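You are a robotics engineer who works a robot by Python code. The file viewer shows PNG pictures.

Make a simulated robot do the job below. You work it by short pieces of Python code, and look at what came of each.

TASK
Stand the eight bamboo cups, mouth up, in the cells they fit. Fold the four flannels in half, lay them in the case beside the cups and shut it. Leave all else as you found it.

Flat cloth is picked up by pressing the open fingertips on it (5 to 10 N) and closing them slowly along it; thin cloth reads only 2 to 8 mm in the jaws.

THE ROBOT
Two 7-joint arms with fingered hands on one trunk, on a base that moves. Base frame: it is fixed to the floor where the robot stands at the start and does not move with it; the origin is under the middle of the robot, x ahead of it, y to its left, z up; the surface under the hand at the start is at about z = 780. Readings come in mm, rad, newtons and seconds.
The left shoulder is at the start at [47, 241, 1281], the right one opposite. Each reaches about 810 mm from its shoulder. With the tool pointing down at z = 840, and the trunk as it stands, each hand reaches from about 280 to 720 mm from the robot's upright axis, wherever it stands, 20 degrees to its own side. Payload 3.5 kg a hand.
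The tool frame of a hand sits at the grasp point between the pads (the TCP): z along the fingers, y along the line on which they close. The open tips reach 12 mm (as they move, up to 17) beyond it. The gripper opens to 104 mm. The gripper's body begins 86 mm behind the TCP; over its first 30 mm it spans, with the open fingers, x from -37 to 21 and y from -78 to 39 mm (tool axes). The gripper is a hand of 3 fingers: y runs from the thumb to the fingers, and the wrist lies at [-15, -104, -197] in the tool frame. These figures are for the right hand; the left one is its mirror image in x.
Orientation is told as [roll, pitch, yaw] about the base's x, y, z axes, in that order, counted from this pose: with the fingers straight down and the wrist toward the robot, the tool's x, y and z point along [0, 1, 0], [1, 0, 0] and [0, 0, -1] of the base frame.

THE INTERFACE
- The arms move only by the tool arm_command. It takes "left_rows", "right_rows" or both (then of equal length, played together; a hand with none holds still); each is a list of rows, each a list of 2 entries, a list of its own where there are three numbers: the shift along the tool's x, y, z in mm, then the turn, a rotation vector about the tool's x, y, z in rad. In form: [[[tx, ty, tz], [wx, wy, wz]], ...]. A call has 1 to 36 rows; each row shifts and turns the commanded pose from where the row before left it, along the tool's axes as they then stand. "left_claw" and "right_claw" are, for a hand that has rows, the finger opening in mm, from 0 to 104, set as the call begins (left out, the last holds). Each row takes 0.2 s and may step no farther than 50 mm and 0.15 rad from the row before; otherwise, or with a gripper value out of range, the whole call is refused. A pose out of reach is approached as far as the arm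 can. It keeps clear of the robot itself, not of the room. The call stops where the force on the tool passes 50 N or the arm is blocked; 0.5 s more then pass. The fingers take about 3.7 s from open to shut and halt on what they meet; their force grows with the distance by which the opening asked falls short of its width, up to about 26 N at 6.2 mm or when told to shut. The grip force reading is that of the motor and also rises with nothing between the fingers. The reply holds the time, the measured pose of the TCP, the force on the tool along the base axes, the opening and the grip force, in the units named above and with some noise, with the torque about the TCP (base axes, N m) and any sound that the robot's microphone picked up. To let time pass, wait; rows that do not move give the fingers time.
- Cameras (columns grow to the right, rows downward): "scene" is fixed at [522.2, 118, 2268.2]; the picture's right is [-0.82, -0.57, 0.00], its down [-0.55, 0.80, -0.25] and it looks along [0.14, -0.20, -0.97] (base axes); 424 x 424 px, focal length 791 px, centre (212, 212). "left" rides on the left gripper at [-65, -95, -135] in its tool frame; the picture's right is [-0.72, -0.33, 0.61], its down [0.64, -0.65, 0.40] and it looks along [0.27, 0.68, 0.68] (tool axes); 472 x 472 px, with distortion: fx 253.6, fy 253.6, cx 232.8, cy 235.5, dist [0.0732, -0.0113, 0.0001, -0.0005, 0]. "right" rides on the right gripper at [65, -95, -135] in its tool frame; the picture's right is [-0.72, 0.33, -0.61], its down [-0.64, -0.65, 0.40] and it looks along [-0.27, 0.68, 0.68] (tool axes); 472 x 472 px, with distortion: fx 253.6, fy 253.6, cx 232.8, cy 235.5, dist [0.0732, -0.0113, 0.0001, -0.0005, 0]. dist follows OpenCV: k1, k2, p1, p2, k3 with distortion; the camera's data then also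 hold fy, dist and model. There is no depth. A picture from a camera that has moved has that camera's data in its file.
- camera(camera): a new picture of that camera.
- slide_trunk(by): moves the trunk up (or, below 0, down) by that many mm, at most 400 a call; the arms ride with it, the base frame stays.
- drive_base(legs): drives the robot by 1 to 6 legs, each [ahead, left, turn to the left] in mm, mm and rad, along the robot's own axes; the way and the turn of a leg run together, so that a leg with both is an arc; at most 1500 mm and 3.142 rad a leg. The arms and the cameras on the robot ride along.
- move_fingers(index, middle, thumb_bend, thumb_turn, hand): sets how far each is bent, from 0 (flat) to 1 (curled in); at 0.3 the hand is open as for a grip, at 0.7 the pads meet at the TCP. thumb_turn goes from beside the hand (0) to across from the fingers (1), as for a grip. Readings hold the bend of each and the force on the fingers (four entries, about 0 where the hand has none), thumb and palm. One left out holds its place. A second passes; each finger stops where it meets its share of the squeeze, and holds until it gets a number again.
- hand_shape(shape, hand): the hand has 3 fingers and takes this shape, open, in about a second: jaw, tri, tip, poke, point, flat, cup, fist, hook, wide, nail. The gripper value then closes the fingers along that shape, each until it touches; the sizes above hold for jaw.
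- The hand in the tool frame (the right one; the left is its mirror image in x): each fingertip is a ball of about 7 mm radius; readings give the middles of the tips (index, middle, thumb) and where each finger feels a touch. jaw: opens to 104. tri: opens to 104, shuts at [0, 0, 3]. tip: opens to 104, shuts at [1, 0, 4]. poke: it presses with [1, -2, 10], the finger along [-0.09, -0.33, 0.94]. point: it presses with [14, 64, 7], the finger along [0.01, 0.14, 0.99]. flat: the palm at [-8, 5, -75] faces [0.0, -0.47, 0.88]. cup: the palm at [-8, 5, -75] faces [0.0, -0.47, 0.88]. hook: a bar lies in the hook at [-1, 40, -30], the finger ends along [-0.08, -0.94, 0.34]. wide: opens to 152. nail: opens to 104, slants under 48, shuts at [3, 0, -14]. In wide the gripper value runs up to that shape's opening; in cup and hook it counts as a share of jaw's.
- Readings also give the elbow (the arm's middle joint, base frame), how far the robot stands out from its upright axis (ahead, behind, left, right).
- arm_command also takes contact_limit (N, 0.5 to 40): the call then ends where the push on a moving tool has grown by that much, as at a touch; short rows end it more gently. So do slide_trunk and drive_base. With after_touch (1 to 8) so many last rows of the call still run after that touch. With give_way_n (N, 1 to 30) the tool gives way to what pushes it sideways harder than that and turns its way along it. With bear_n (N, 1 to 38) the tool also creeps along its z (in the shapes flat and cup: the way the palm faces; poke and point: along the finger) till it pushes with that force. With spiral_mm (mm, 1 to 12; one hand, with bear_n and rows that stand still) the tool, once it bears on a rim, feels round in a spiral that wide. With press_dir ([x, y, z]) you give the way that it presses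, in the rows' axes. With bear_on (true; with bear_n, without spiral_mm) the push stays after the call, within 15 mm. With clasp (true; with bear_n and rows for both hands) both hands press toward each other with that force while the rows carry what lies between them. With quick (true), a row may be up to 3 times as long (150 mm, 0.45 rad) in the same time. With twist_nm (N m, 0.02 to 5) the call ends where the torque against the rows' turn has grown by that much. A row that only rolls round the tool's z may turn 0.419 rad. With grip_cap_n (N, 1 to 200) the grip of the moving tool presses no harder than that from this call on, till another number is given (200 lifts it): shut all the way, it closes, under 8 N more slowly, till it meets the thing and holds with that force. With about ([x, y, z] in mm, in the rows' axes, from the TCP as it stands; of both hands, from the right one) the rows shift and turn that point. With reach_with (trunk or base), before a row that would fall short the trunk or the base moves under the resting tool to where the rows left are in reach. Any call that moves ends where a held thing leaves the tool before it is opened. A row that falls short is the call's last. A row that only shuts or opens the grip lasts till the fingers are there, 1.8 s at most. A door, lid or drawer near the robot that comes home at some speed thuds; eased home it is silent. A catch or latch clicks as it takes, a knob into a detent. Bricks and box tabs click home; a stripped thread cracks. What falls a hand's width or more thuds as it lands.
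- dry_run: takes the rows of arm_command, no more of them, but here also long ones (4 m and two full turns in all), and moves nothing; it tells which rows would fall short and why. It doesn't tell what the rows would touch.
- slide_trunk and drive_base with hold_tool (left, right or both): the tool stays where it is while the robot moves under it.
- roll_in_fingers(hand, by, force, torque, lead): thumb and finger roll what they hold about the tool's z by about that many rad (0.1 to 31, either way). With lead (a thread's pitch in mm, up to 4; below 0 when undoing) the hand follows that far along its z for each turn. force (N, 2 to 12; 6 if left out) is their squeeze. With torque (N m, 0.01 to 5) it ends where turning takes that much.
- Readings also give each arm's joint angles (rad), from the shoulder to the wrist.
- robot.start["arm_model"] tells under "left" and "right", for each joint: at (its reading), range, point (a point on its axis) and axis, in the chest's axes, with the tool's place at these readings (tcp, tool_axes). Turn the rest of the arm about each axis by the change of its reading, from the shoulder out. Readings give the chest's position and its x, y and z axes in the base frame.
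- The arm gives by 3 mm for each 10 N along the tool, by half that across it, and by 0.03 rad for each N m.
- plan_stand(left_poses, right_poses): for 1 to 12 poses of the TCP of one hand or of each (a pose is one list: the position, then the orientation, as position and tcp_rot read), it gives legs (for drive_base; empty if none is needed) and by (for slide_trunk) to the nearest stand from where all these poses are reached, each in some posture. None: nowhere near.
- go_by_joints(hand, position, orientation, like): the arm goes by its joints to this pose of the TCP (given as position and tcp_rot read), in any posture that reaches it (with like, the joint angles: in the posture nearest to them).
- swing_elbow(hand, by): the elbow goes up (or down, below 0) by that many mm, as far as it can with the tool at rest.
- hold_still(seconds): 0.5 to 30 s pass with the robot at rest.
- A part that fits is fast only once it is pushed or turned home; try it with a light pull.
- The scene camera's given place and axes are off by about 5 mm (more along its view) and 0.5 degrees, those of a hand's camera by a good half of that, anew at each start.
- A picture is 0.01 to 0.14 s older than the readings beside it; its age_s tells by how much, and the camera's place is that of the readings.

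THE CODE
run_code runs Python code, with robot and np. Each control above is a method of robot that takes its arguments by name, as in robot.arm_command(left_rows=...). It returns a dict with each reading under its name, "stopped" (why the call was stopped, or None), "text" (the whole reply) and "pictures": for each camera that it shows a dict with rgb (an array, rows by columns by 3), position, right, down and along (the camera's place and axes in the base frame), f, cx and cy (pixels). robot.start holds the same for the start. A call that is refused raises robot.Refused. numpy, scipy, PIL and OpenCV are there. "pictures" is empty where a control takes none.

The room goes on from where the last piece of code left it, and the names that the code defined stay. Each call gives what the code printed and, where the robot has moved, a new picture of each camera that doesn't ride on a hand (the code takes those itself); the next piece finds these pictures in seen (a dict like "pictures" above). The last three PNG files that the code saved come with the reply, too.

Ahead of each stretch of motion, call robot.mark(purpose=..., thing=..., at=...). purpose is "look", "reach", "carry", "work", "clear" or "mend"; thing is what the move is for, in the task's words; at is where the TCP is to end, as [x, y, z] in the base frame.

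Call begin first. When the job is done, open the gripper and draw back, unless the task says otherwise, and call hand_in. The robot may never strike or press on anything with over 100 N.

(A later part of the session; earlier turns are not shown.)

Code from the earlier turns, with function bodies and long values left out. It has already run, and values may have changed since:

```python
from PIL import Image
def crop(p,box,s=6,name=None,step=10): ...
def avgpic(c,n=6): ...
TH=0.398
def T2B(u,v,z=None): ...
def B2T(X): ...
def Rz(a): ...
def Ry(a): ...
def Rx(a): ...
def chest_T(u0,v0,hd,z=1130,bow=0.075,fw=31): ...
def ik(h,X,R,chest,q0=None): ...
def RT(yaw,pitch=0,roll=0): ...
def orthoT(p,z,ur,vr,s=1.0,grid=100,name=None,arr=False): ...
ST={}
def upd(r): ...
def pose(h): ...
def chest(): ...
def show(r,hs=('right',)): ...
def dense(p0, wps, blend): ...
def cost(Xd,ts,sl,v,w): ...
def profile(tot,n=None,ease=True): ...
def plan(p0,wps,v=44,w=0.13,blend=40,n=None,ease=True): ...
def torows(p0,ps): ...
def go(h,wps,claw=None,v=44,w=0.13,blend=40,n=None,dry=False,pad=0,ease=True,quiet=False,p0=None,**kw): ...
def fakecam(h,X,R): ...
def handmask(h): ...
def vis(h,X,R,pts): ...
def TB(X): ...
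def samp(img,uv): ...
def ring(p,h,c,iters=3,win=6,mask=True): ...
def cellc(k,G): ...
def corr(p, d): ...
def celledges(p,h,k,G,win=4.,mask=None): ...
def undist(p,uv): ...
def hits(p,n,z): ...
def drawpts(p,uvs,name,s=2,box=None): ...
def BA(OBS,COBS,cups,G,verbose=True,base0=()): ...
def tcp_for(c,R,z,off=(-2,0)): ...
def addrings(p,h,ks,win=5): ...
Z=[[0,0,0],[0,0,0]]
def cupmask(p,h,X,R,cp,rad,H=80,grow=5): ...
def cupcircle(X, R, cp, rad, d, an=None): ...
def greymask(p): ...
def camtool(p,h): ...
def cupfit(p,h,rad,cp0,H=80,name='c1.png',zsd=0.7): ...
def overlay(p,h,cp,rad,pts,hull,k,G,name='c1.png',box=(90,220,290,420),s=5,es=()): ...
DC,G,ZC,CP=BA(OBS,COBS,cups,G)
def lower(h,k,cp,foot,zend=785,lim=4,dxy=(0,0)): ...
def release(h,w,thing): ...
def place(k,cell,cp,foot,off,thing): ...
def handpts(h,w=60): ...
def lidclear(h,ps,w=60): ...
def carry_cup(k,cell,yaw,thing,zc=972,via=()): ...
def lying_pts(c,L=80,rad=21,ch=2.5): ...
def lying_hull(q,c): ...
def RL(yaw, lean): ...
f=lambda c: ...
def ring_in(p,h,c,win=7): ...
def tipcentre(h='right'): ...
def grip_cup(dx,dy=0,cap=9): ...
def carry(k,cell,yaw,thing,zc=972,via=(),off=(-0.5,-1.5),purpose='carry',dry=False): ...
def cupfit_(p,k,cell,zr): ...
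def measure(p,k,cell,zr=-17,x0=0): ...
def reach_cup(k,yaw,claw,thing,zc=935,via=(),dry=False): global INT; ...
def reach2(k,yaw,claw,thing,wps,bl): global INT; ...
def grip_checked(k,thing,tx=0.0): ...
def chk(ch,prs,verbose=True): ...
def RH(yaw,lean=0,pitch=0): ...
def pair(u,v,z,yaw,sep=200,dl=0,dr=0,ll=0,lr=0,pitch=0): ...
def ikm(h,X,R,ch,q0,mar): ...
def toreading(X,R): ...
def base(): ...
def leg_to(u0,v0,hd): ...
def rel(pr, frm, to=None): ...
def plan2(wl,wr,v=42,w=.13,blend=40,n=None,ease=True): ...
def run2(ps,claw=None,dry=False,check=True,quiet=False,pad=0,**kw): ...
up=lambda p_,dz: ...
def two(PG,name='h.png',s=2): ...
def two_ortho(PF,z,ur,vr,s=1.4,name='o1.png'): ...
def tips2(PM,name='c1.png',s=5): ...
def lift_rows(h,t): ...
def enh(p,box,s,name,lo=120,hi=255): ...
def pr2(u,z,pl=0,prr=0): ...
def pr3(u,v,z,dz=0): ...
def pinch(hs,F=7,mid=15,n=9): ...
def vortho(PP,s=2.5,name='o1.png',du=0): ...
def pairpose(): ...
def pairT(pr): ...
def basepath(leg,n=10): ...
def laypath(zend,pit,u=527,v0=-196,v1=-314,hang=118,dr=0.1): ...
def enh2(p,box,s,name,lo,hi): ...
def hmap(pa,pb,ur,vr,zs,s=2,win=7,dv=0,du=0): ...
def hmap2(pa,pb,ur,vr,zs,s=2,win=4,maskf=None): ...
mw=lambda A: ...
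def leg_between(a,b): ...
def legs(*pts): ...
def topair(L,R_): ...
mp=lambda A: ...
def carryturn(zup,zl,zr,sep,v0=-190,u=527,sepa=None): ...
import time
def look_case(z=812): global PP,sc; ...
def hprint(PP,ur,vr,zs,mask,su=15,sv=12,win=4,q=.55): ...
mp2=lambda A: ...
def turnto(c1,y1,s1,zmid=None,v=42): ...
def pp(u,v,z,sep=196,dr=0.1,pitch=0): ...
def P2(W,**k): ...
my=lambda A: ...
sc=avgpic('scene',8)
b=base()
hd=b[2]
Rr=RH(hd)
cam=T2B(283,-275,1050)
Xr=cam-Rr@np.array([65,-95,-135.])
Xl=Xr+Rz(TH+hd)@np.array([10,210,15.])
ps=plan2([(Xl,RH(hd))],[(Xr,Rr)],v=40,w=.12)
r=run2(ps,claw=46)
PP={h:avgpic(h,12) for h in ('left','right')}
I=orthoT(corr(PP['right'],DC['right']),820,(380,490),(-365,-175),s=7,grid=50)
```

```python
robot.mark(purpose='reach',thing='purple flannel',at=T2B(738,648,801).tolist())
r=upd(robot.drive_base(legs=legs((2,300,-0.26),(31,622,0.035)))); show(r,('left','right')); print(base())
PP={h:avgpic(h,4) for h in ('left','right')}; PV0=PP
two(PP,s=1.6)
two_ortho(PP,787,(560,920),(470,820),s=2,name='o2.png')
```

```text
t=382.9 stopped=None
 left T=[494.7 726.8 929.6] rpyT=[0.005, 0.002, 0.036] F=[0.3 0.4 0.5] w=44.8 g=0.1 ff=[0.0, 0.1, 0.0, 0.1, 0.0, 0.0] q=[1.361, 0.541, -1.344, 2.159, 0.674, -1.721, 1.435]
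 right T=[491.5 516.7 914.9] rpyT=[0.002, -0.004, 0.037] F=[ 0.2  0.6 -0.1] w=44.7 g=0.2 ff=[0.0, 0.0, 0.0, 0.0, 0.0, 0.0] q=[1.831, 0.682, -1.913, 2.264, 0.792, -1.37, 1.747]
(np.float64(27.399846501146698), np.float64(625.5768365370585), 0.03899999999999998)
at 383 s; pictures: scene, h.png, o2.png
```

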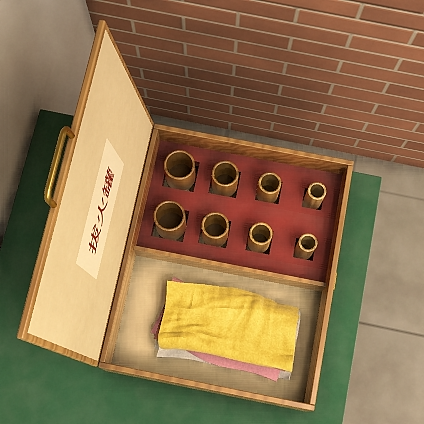

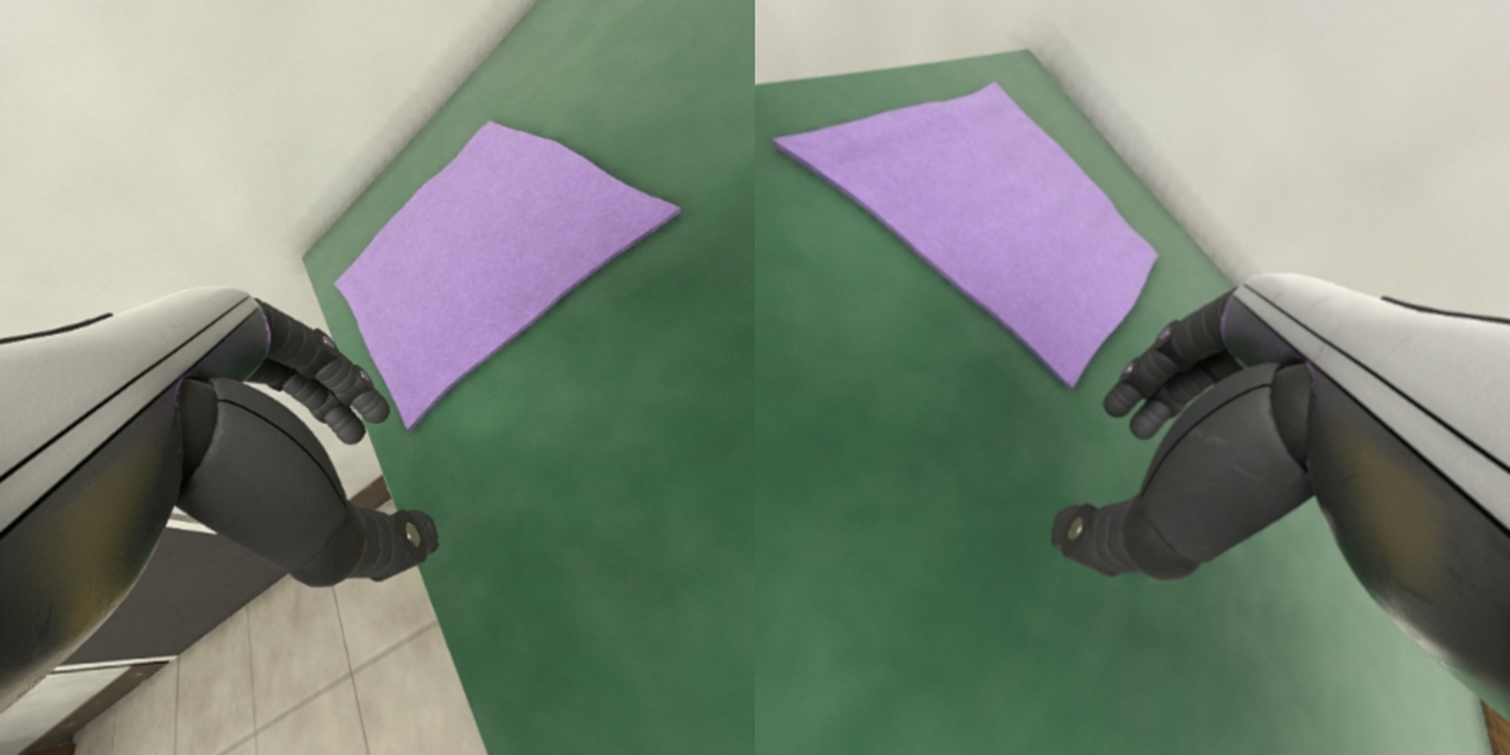

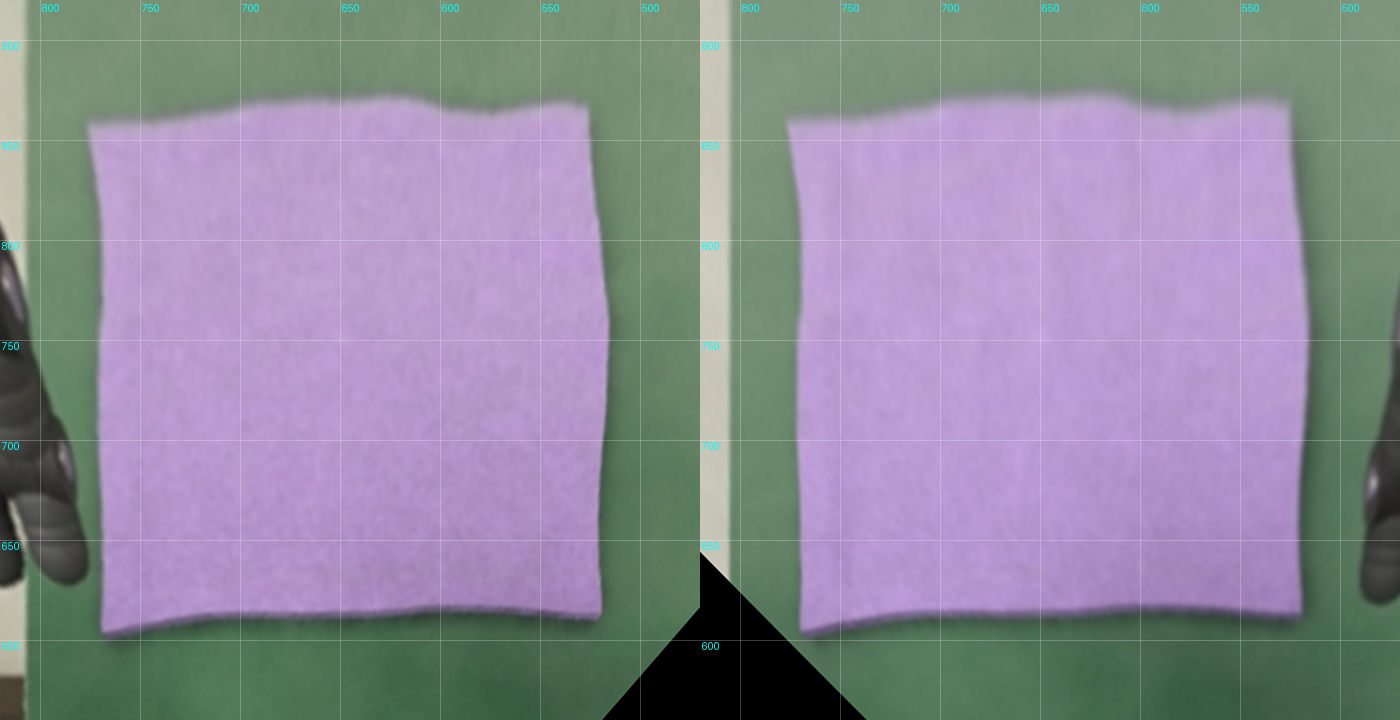

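```python
c,yw,sp=topair((733,744),(741,543)); print(c,yw,sp)
W=[pair(c[0]-12,c[1],835,yw,sep=sp,pitch=-0.004),pair(c[0],c[1],800,yw,sep=sp,pitch=-0.004)]
ps=P2(W,v=42,blend=25)
chkr=run2(P2(W+[pair(c[0],c[1],790,yw,sep=sp,pitch=-0.004)],v=42,blend=25),dry=True)
```

```text
[737.  643.5] 0.03977999847102679 201.1591409804685
9 rows every row is in reach
left fingertips at the last pose, as now bent (base frame): [[417.0, 978.0, 786.0], [410.0, 993.0, 786.0], [360.0, 958.0, 787.0]]
right fingertips at the last pose, as now bent (base frame): [[498.0, 806.0, 786.0], [505.0, 790.0, 786.0], [445.0, 774.0, 787.0]]
at 383 s; pictures: scene
```

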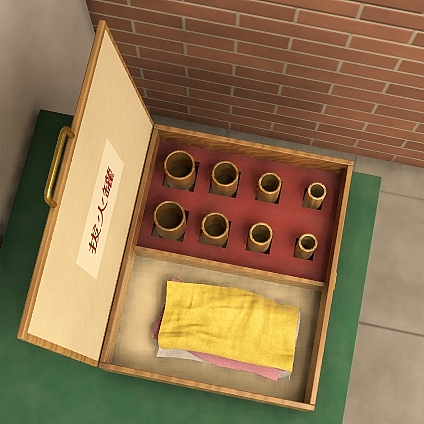

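```python
robot.mark(purpose='reach',thing='purple flannel',at=T2B(c[0],c[1],795).tolist())
r=run2(ps)
robot.mark(purpose='work',thing='purple flannel',at=T2B(c[0],c[1],793).tolist())
pinch(['left','right'],n=7)
PP={h:avgpic(h,4) for h in ('left','right')}; PV2_=PP
two(PP,s=1.6)
a=crop(PP['left'],(190,230,340,370),s=5); b=crop(PP['right'],(130,230,280,370),s=5); Image.fromarray(np.hstack([np.array(a),np.array(b)])).save('c1.png')
two_ortho(PP,786,(590,900),(480,800),s=2,name='o2.png')
```

```text
t=385.8 stopped=None
 left T=[733.2 744.2 799.4] rpyT=[0.0, -0.002, 0.037] F=[ 0.  -0.1  0.2] w=44.8 g=0.2 ff=[0.0, 0.1, 0.0, 0.0, 0.0, 0.1] q=[1.342, 0.038, -1.344, 0.593, 0.749, -0.843, 0.75]
 right T=[741.3 541.9 799.6] rpyT=[0.003, -0.004, 0.037] F=[ 0.3  0.6 -0.3] w=44.7 g=0.1 ff=[0.0, 0.0, 0.0, 0.1, 0.0, 0.0] q=[1.491, 0.115, -1.829, 0.682, 1.11, -0.719, 0.906] 
 ["left joints allow a turn about the tool's z of: [0.349, -0.349]", "right joints allow a turn about the tool's z of: [0.349, -0.349]"]
pressed [(794.2, [-1.8, -0.1, 7.8]), (793.4, [-0.5, 0.1, 7.3])]
mid [[[-5.8, 9.9, 4.9], [11.3, 11.4, 3.5], [-0.1, -10.1, 1.9]], [[5.6, 7.8, 3.1], [-10.9, 9.6, 3.6], [0.4, -11.8, 2.9]]]
t=391.7 stopped=None
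 left T=[734.1 743.3 794.1] rpyT=[-0.002, -0.01, 0.038] F=[-0.1 -0.3  5.3] w=5.9 g=26.1 ff=[0.0, 0.0, 0.0, 0.0, 0.0, 0.1] q=[1.333, 0.019, -1.34, 0.553, 0.742, -0.813, 0.744]
 right T=[742.5 542.3 794.9] rpyT=[0.005, -0.007, 0.035] F=[0.8 0.9 6.7] w=1.4 g=25.8 ff=[0.1, 0.0, 0.0, 0.1, 0.1, 0.2] q=[1.471, 0.096, -1.817, 0.635, 1.114, -0.703, 0.883] 
 ['left_mean force: [1.04, -1.11, 5.08]', 'right_mean force: [0.52, 1.06, 6.0]', "left joints allow a turn about the tool's z of: [0.349, -0.175]", "right joints allow a turn about the tool's z of: [0.349, -0.175]"]
[[[-4.0, 8.6, 3.1], [10.0, 6.4, 2.4], [0.5, -7.3, 2.0]], [[7.6, 5.6, 3.4], [-10.0, 3.5, 0.6], [2.1, -8.3, 2.3]]]
at 392 s; pictures: scene, h.png, c1.png, o2.png
```

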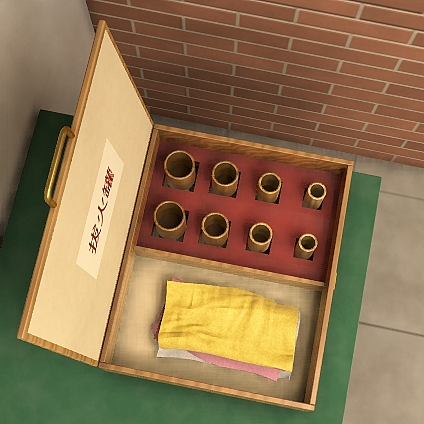

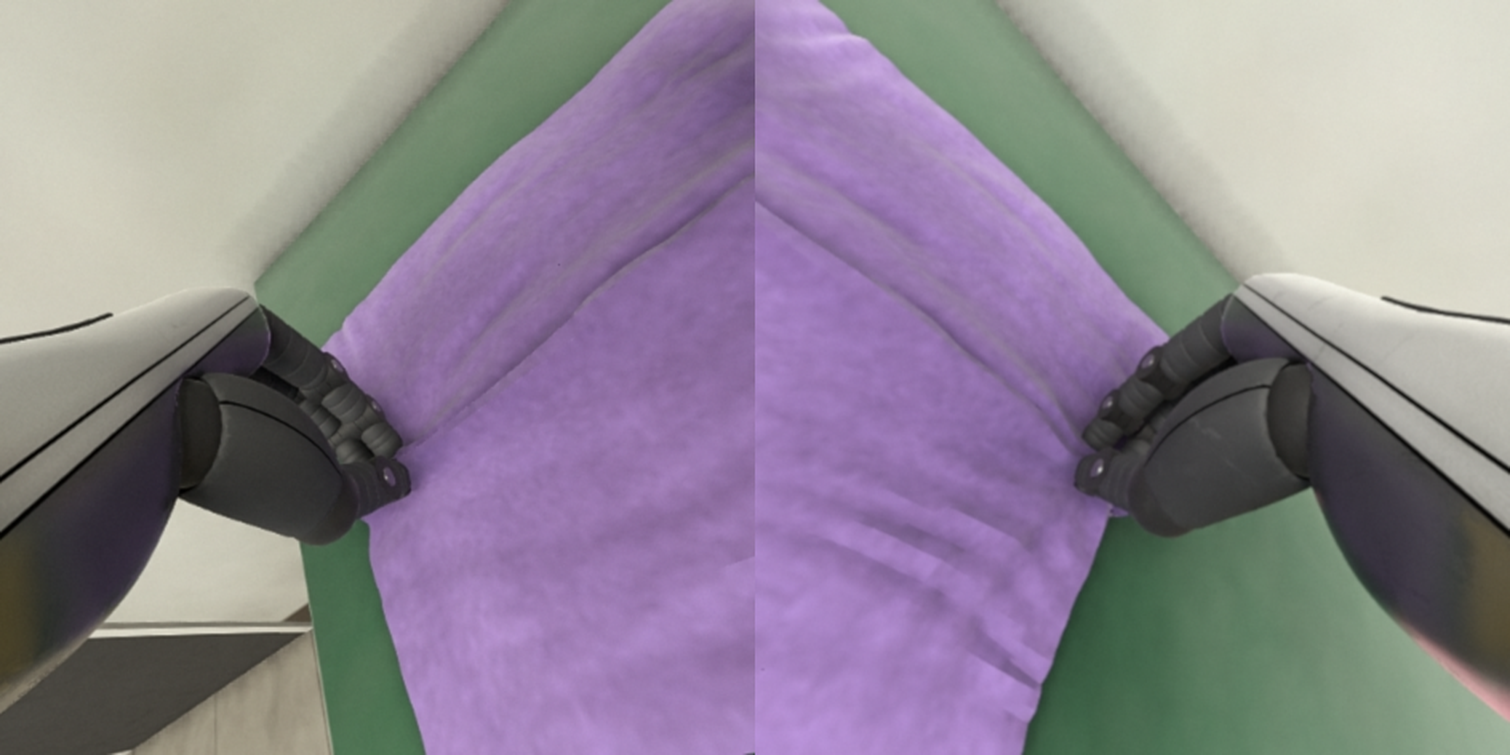

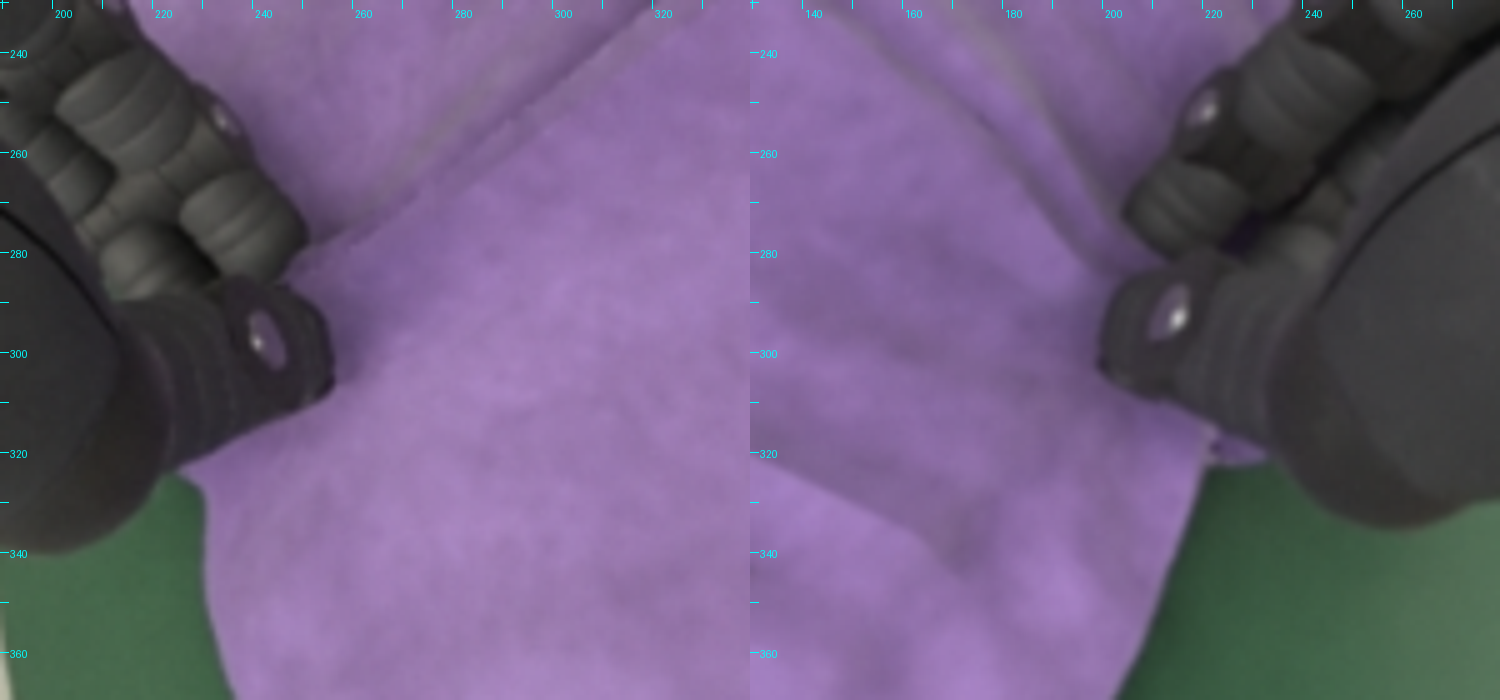

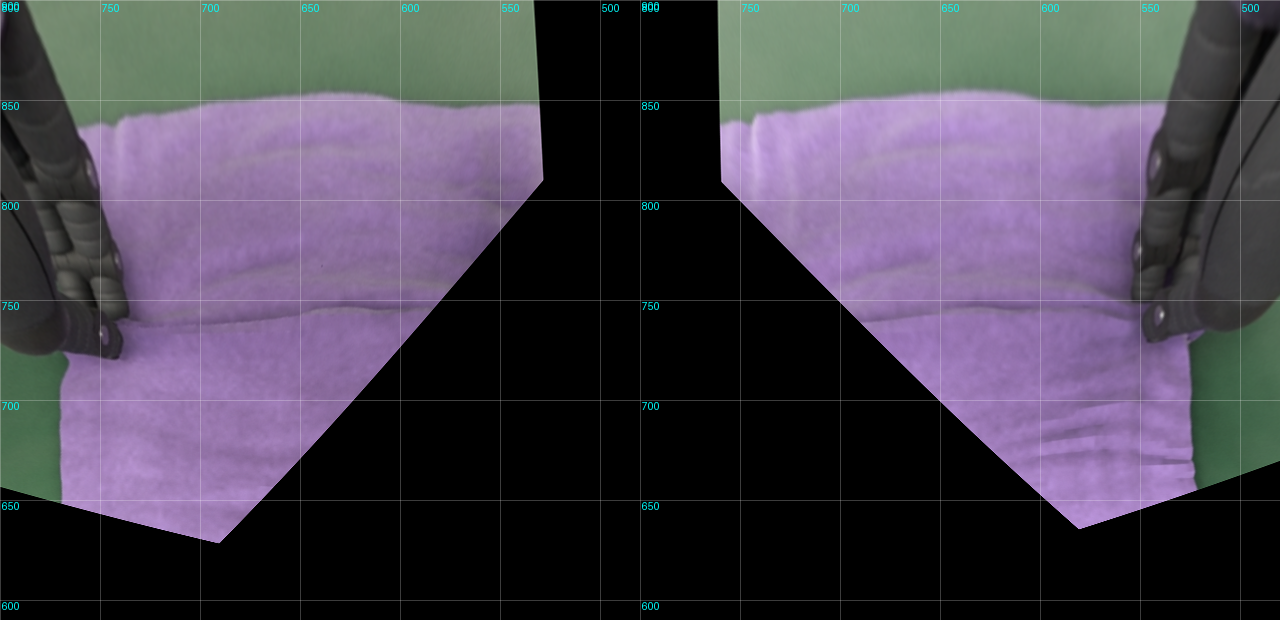

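```python
robot.mark(purpose='work',thing='purple flannel',at=T2B(c[0],c[1],935).tolist())
r=run2(P2([pair(c[0]+1,c[1],845,yw,sep=sp-7)],v=10))
PP={h:avgpic(h,3) for h in ('left','right')}
two(PP,s=1.6)
a=crop(PP['left'],(190,230,340,370),s=5); b=crop(PP['right'],(130,230,280,370),s=5); Image.fromarray(np.hstack([np.array(a),np.array(b)])).save('c1.png')
two_ortho(PP,786,(590,900),(480,800),s=2,name='o2.png')
print([ST[h+'_fingertips'] for h in ('left','right')])
```

```text
t=393.7 stopped=None
 left T=[733.9 741.  841.8] rpyT=[-0.002, 0.002, 0.04] F=[-0.4 -0.3 -0.1] w=2.0 g=26.2 ff=[0.1, 0.0, 0.0, 0.0, 0.1, 0.0] q=[1.389, 0.093, -1.311, 0.737, 0.745, -0.969, 0.777]
 right T=[741.  546.5 841.5] rpyT=[-0.007, 0.002, 0.045] F=[-0.5  0.2 -0.7] w=0.0 g=25.8 ff=[0.0, 0.0, 0.1, 0.0, 0.0, 0.1] q=[1.566, 0.161, -1.789, 0.801, 1.103, -0.82, 0.915] 
 ["left joints allow a turn about the tool's z of: [0.524, -0.349]", "right joints allow a turn about the tool's z of: [0.524, -0.349]"]
[[[-7.7, 7.6, 2.8], [11.0, 5.9, 2.7], [-2.3, -6.9, 2.3]], [[6.7, 7.1, 3.7], [-10.5, 3.0, 1.4], [0.8, -8.3, 1.7]]]
at 394 s; pictures: scene, h.png, c1.png, o2.png
```

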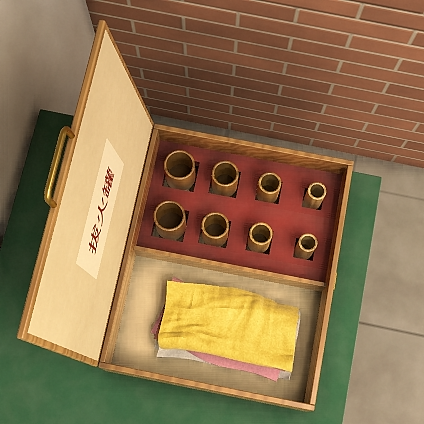

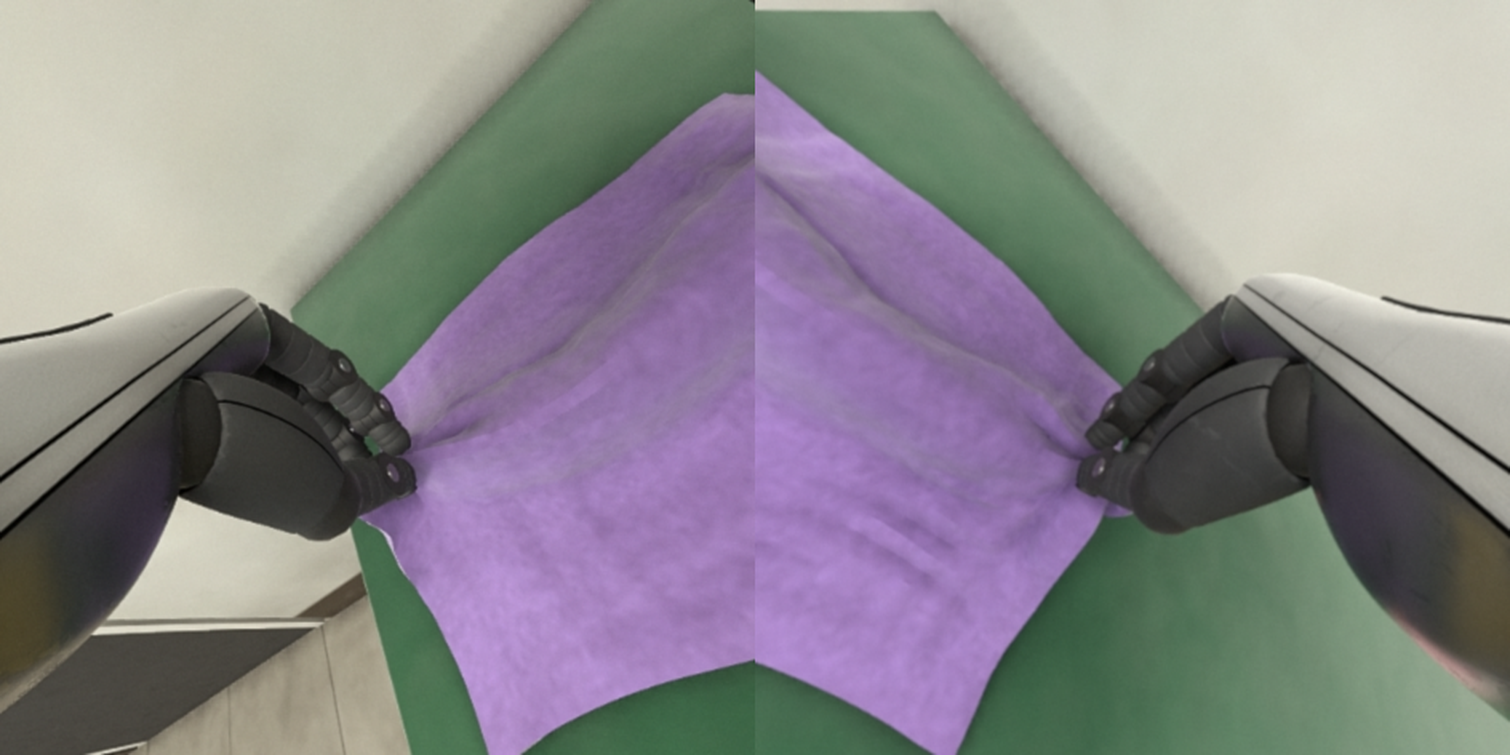

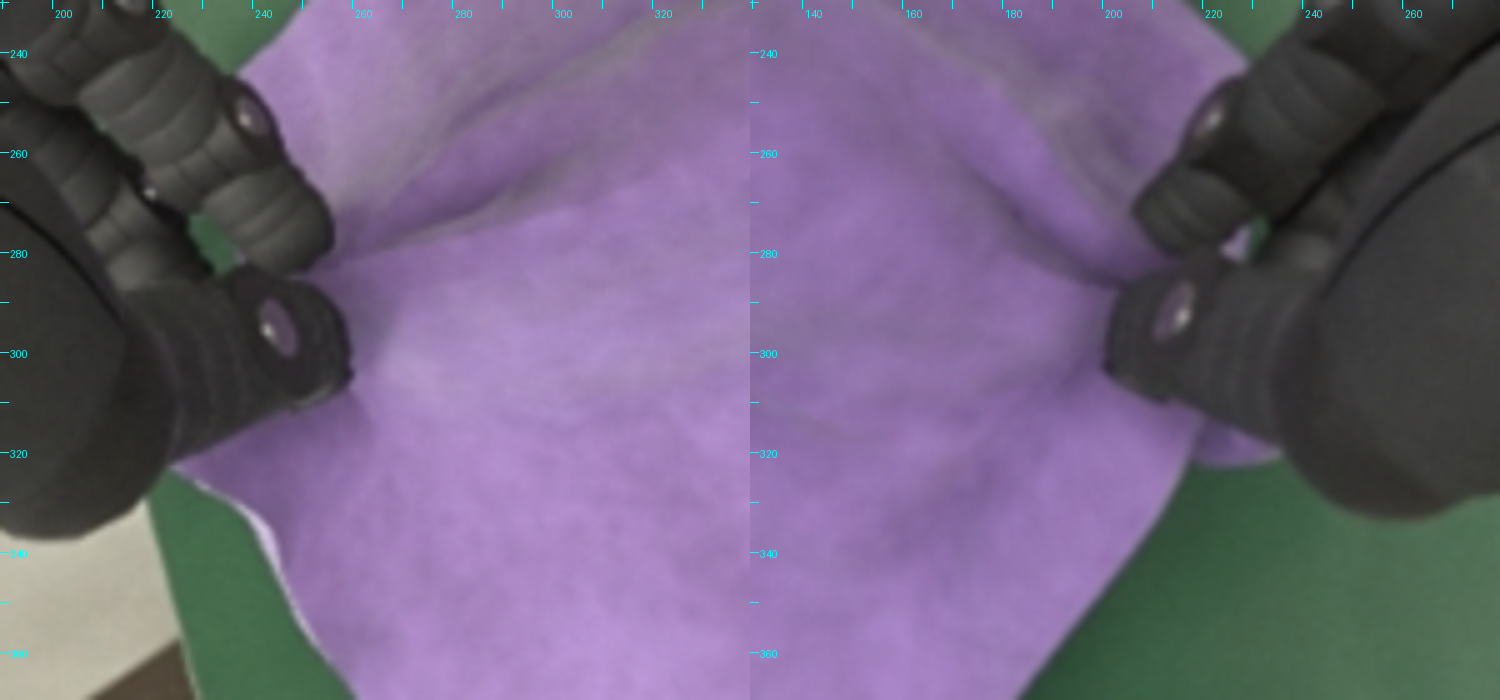

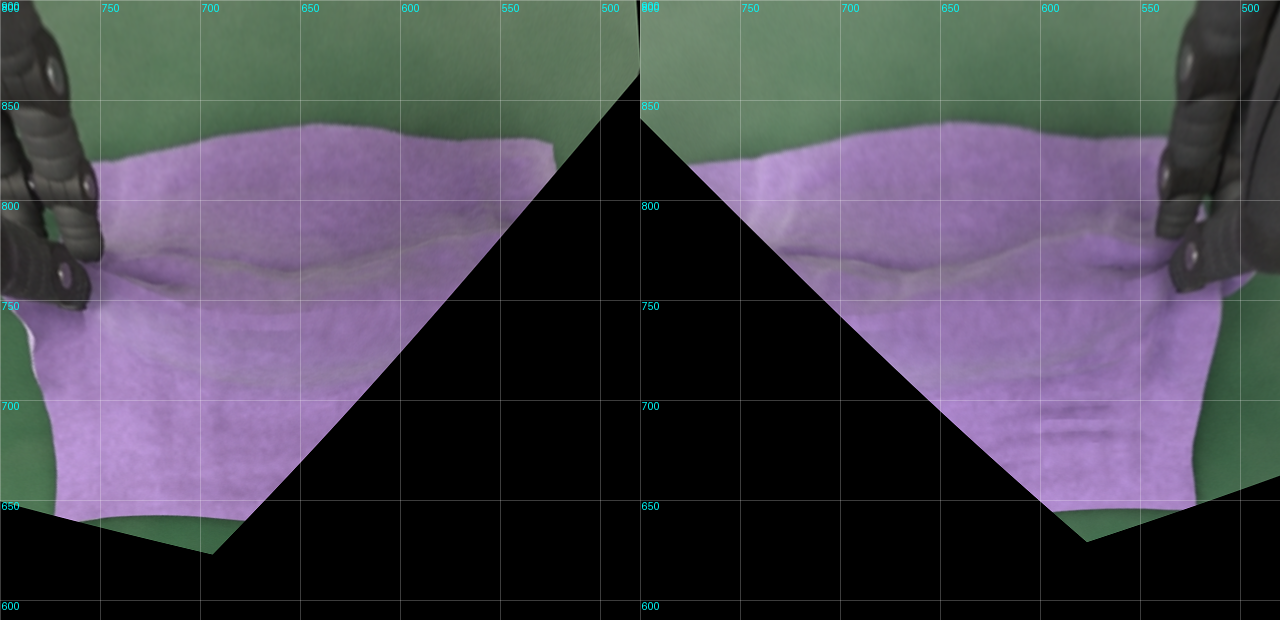

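```python
ps=carryturn(930,947,947,193,v0=-186,u=528)
robot.mark(purpose='carry',thing='purple flannel',at=T2B(525,-315,865).tolist())
r=run2(ps)
PP={h:avgpic(h,2) for h in ('left','right')}
two(PP,s=1.6)
print([ST[h+'_fingertips'] for h in ('left','right')])
```

```text
t=397.3 stopped=None
 left T=[611.4 824.6 947.3] rpyT=[-0.005, 0.007, -0.95] F=[0.6 0.5 0.2] w=0.0 g=25.7 ff=[0.0, 0.0, 0.1, 0.0, 0.1, 0.1] q=[1.377, 0.705, -1.101, 1.452, 1.496, -1.166, -0.356]
 right T=[455.3 713.  948.1] rpyT=[0.002, -0.002, -0.852] F=[ 0.7  0.5 -0.9] w=0.0 g=25.9 ff=[0.0, 0.0, 0.0, 0.0, 0.0, 0.0] q=[1.752, -0.257, -1.677, 1.452, 1.258, -2.011, 2.539] 
 ["left joints allow a turn about the tool's z of: [1.047, -1.396]", "right joints allow a turn about the tool's z of: [0.524, -4.363]"]
[[[-7.7, 7.9, 3.9], [11.6, 2.6, 1.8], [-2.5, -7.4, 2.1]], [[5.8, 5.5, 3.5], [-11.7, 2.3, 2.3], [-0.3, -7.0, 1.7]]]
at 398 s; pictures: scene, h.png
```

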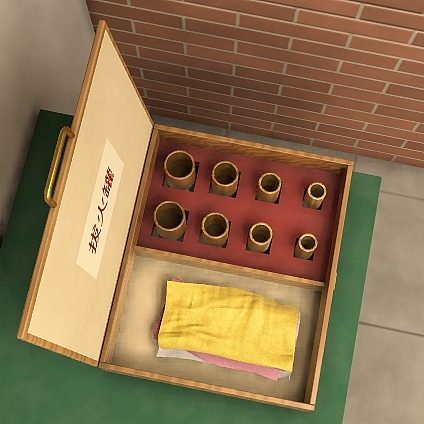

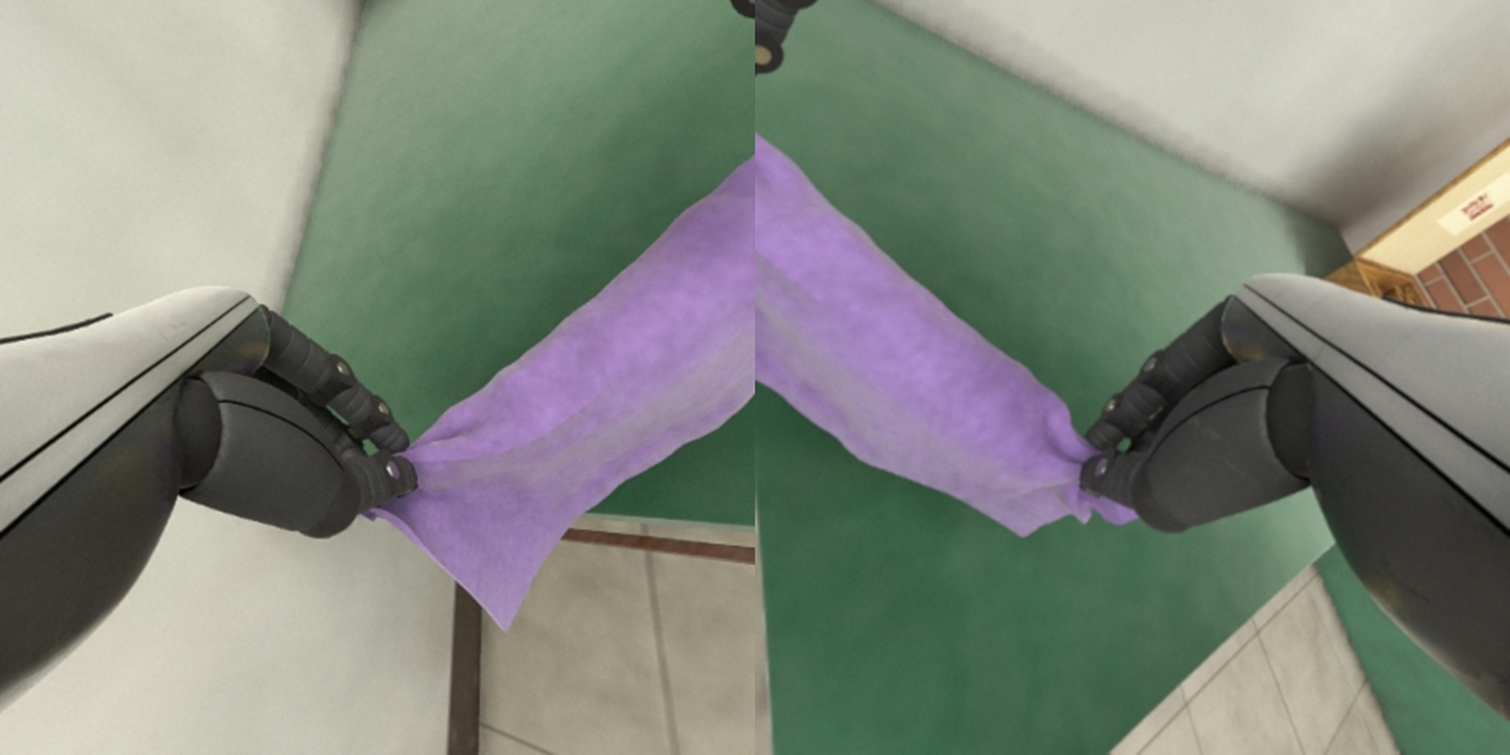

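```python
r=upd(robot.drive_base(legs=legs((4,310,-0.27),(33,-4,-0.57)))); show(r,('left','right')); print(base())
time.sleep(0.5)
look_case(880)
print([ST[h+'_fingertips'] for h in ('left','right')])
two_ortho(PP,880,(340,740),(-360,-90),s=2.4,name='o2.png')
```

```text
t=401.9 stopped=None
 left T=[ 628.9 -159.   946.9] rpyT=[0.0, 0.002, -1.543] F=[ 0.3  0.3 -0.4] w=0.0 g=26.1 ff=[0.0, 0.1, 0.1, 0.0, 0.0, 0.0] q=[1.375, 0.707, -1.101, 1.457, 1.489, -1.159, -0.356]
 right T=[ 436.4 -163.7  947.4] rpyT=[0.0, 0.0, -1.445] F=[ 0.2  0.4 -0.8] w=0.0 g=26.2 ff=[0.0, 0.0, 0.0, 0.1, 0.0, 0.1] q=[1.751, -0.257, -1.679, 1.454, 1.257, -2.009, 2.539]
(np.float64(33.71181372074994), np.float64(1.2302908832696318), -0.547)
[[[-7.1, 8.2, 5.0], [11.2, 2.3, 2.4], [-4.5, -6.2, 3.1]], [[5.8, 5.5, 3.5], [-11.7, 2.3, 2.3], [-0.3, -7.0, 1.7]]]
at 402 s; pictures: scene, h.png, sc.png, o2.png
```

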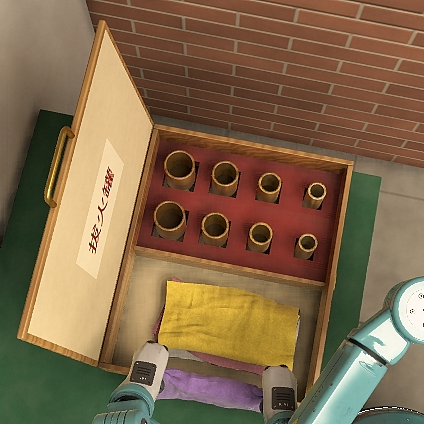

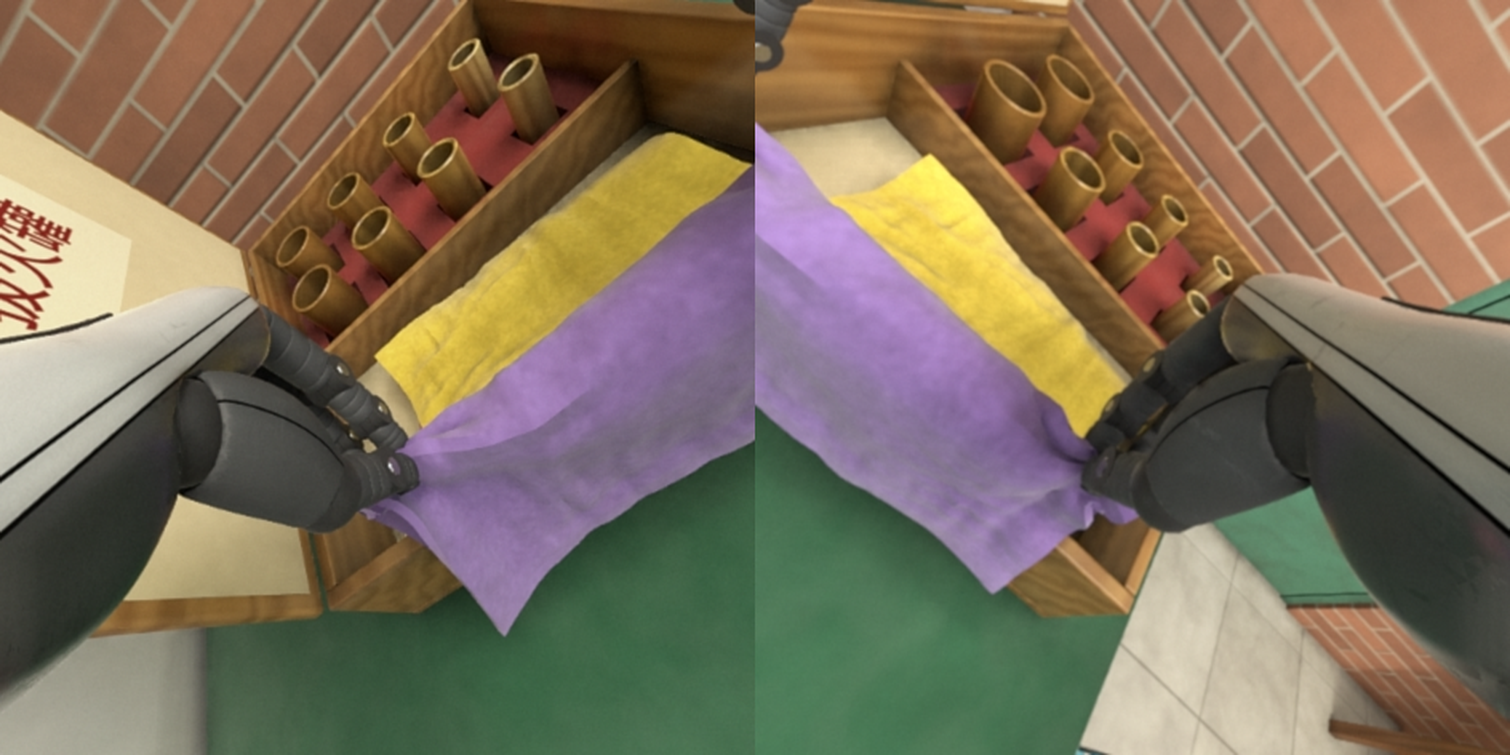

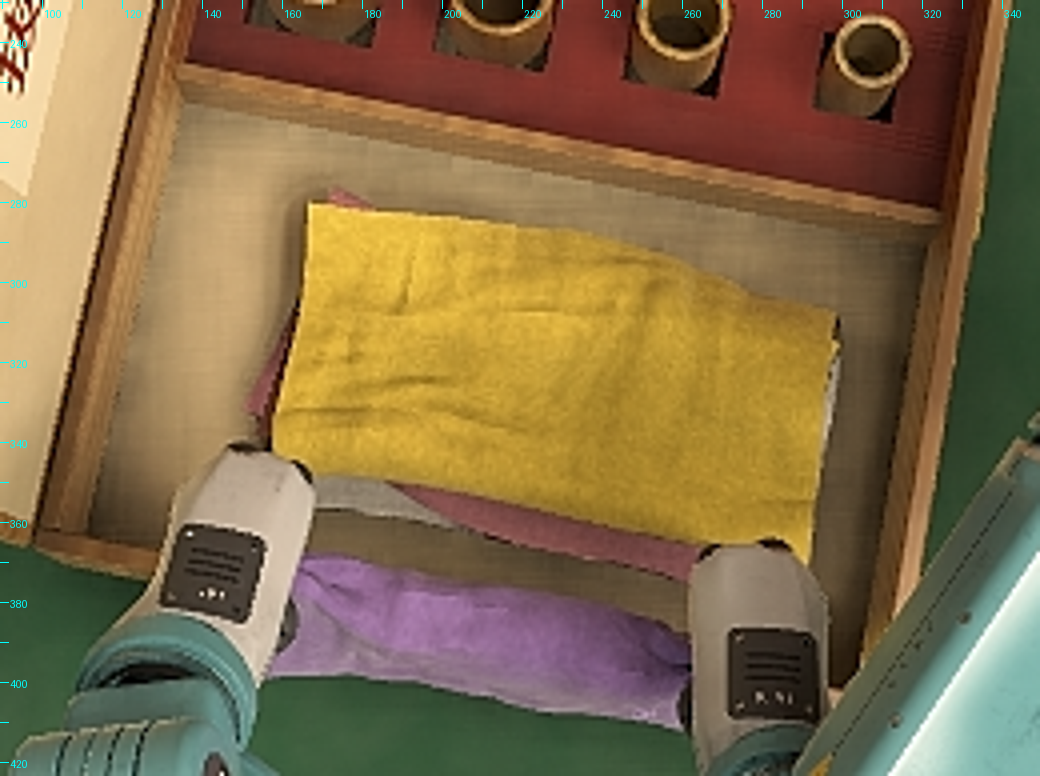

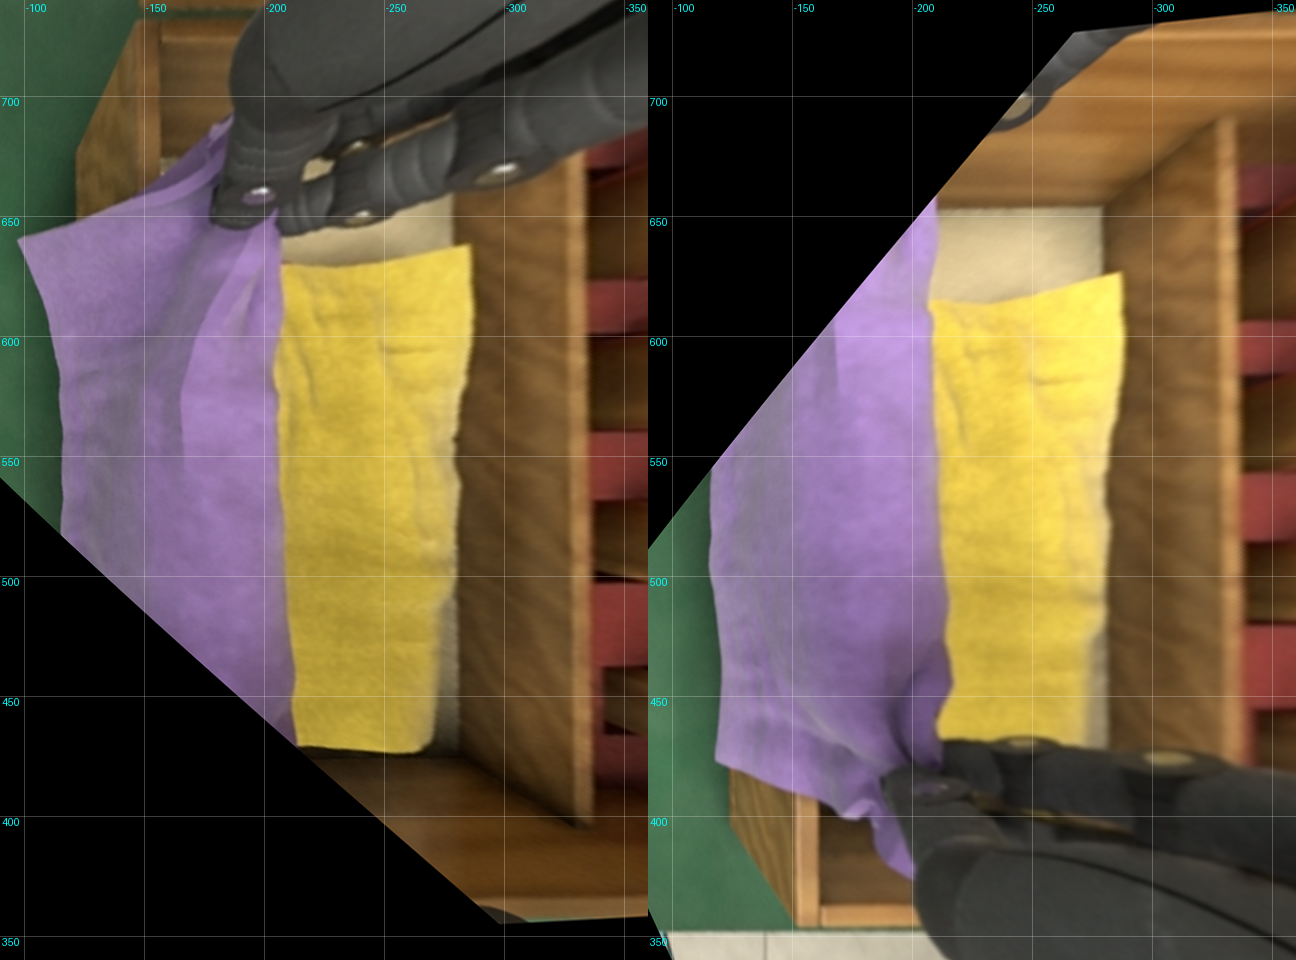

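```python
robot.mark(purpose='carry',thing='purple flannel',at=T2B(527,-312,865).tolist())
ps=P2([pp(530,-205,940,sep=193),pp(527,-312,865,sep=195)],v=17,blend=20)
r=run2(ps)
look_case(842)
```

```text
t=405.8 stopped=None
 left T=[ 624.7 -310.6  864.9] rpyT=[-0.002, 0.0, -1.573] F=[-0.4  0.4 -0.3] w=0.0 g=26.1 ff=[0.0, 0.0, 0.0, 0.0, 0.0, 0.0] q=[1.398, 0.106, -1.131, 0.651, 1.435, -1.004, -0.658]
 right T=[ 430.1 -310.5  865.1] rpyT=[0.002, 0.0, -1.468] F=[ 0.1  0.6 -0.1] w=0.0 g=26.3 ff=[0.0, 0.0, 0.0, 0.0, 0.0, 0.0] q=[1.698, 0.106, -1.895, 1.6, 1.114, -1.742, 2.454] 
 ["left joints allow a turn about the tool's z of: [0.0, -1.745]", "right joints allow a turn about the tool's z of: [1.047, -1.92]"]
at 406 s; pictures: scene, h.png, sc.png, o2.png
```

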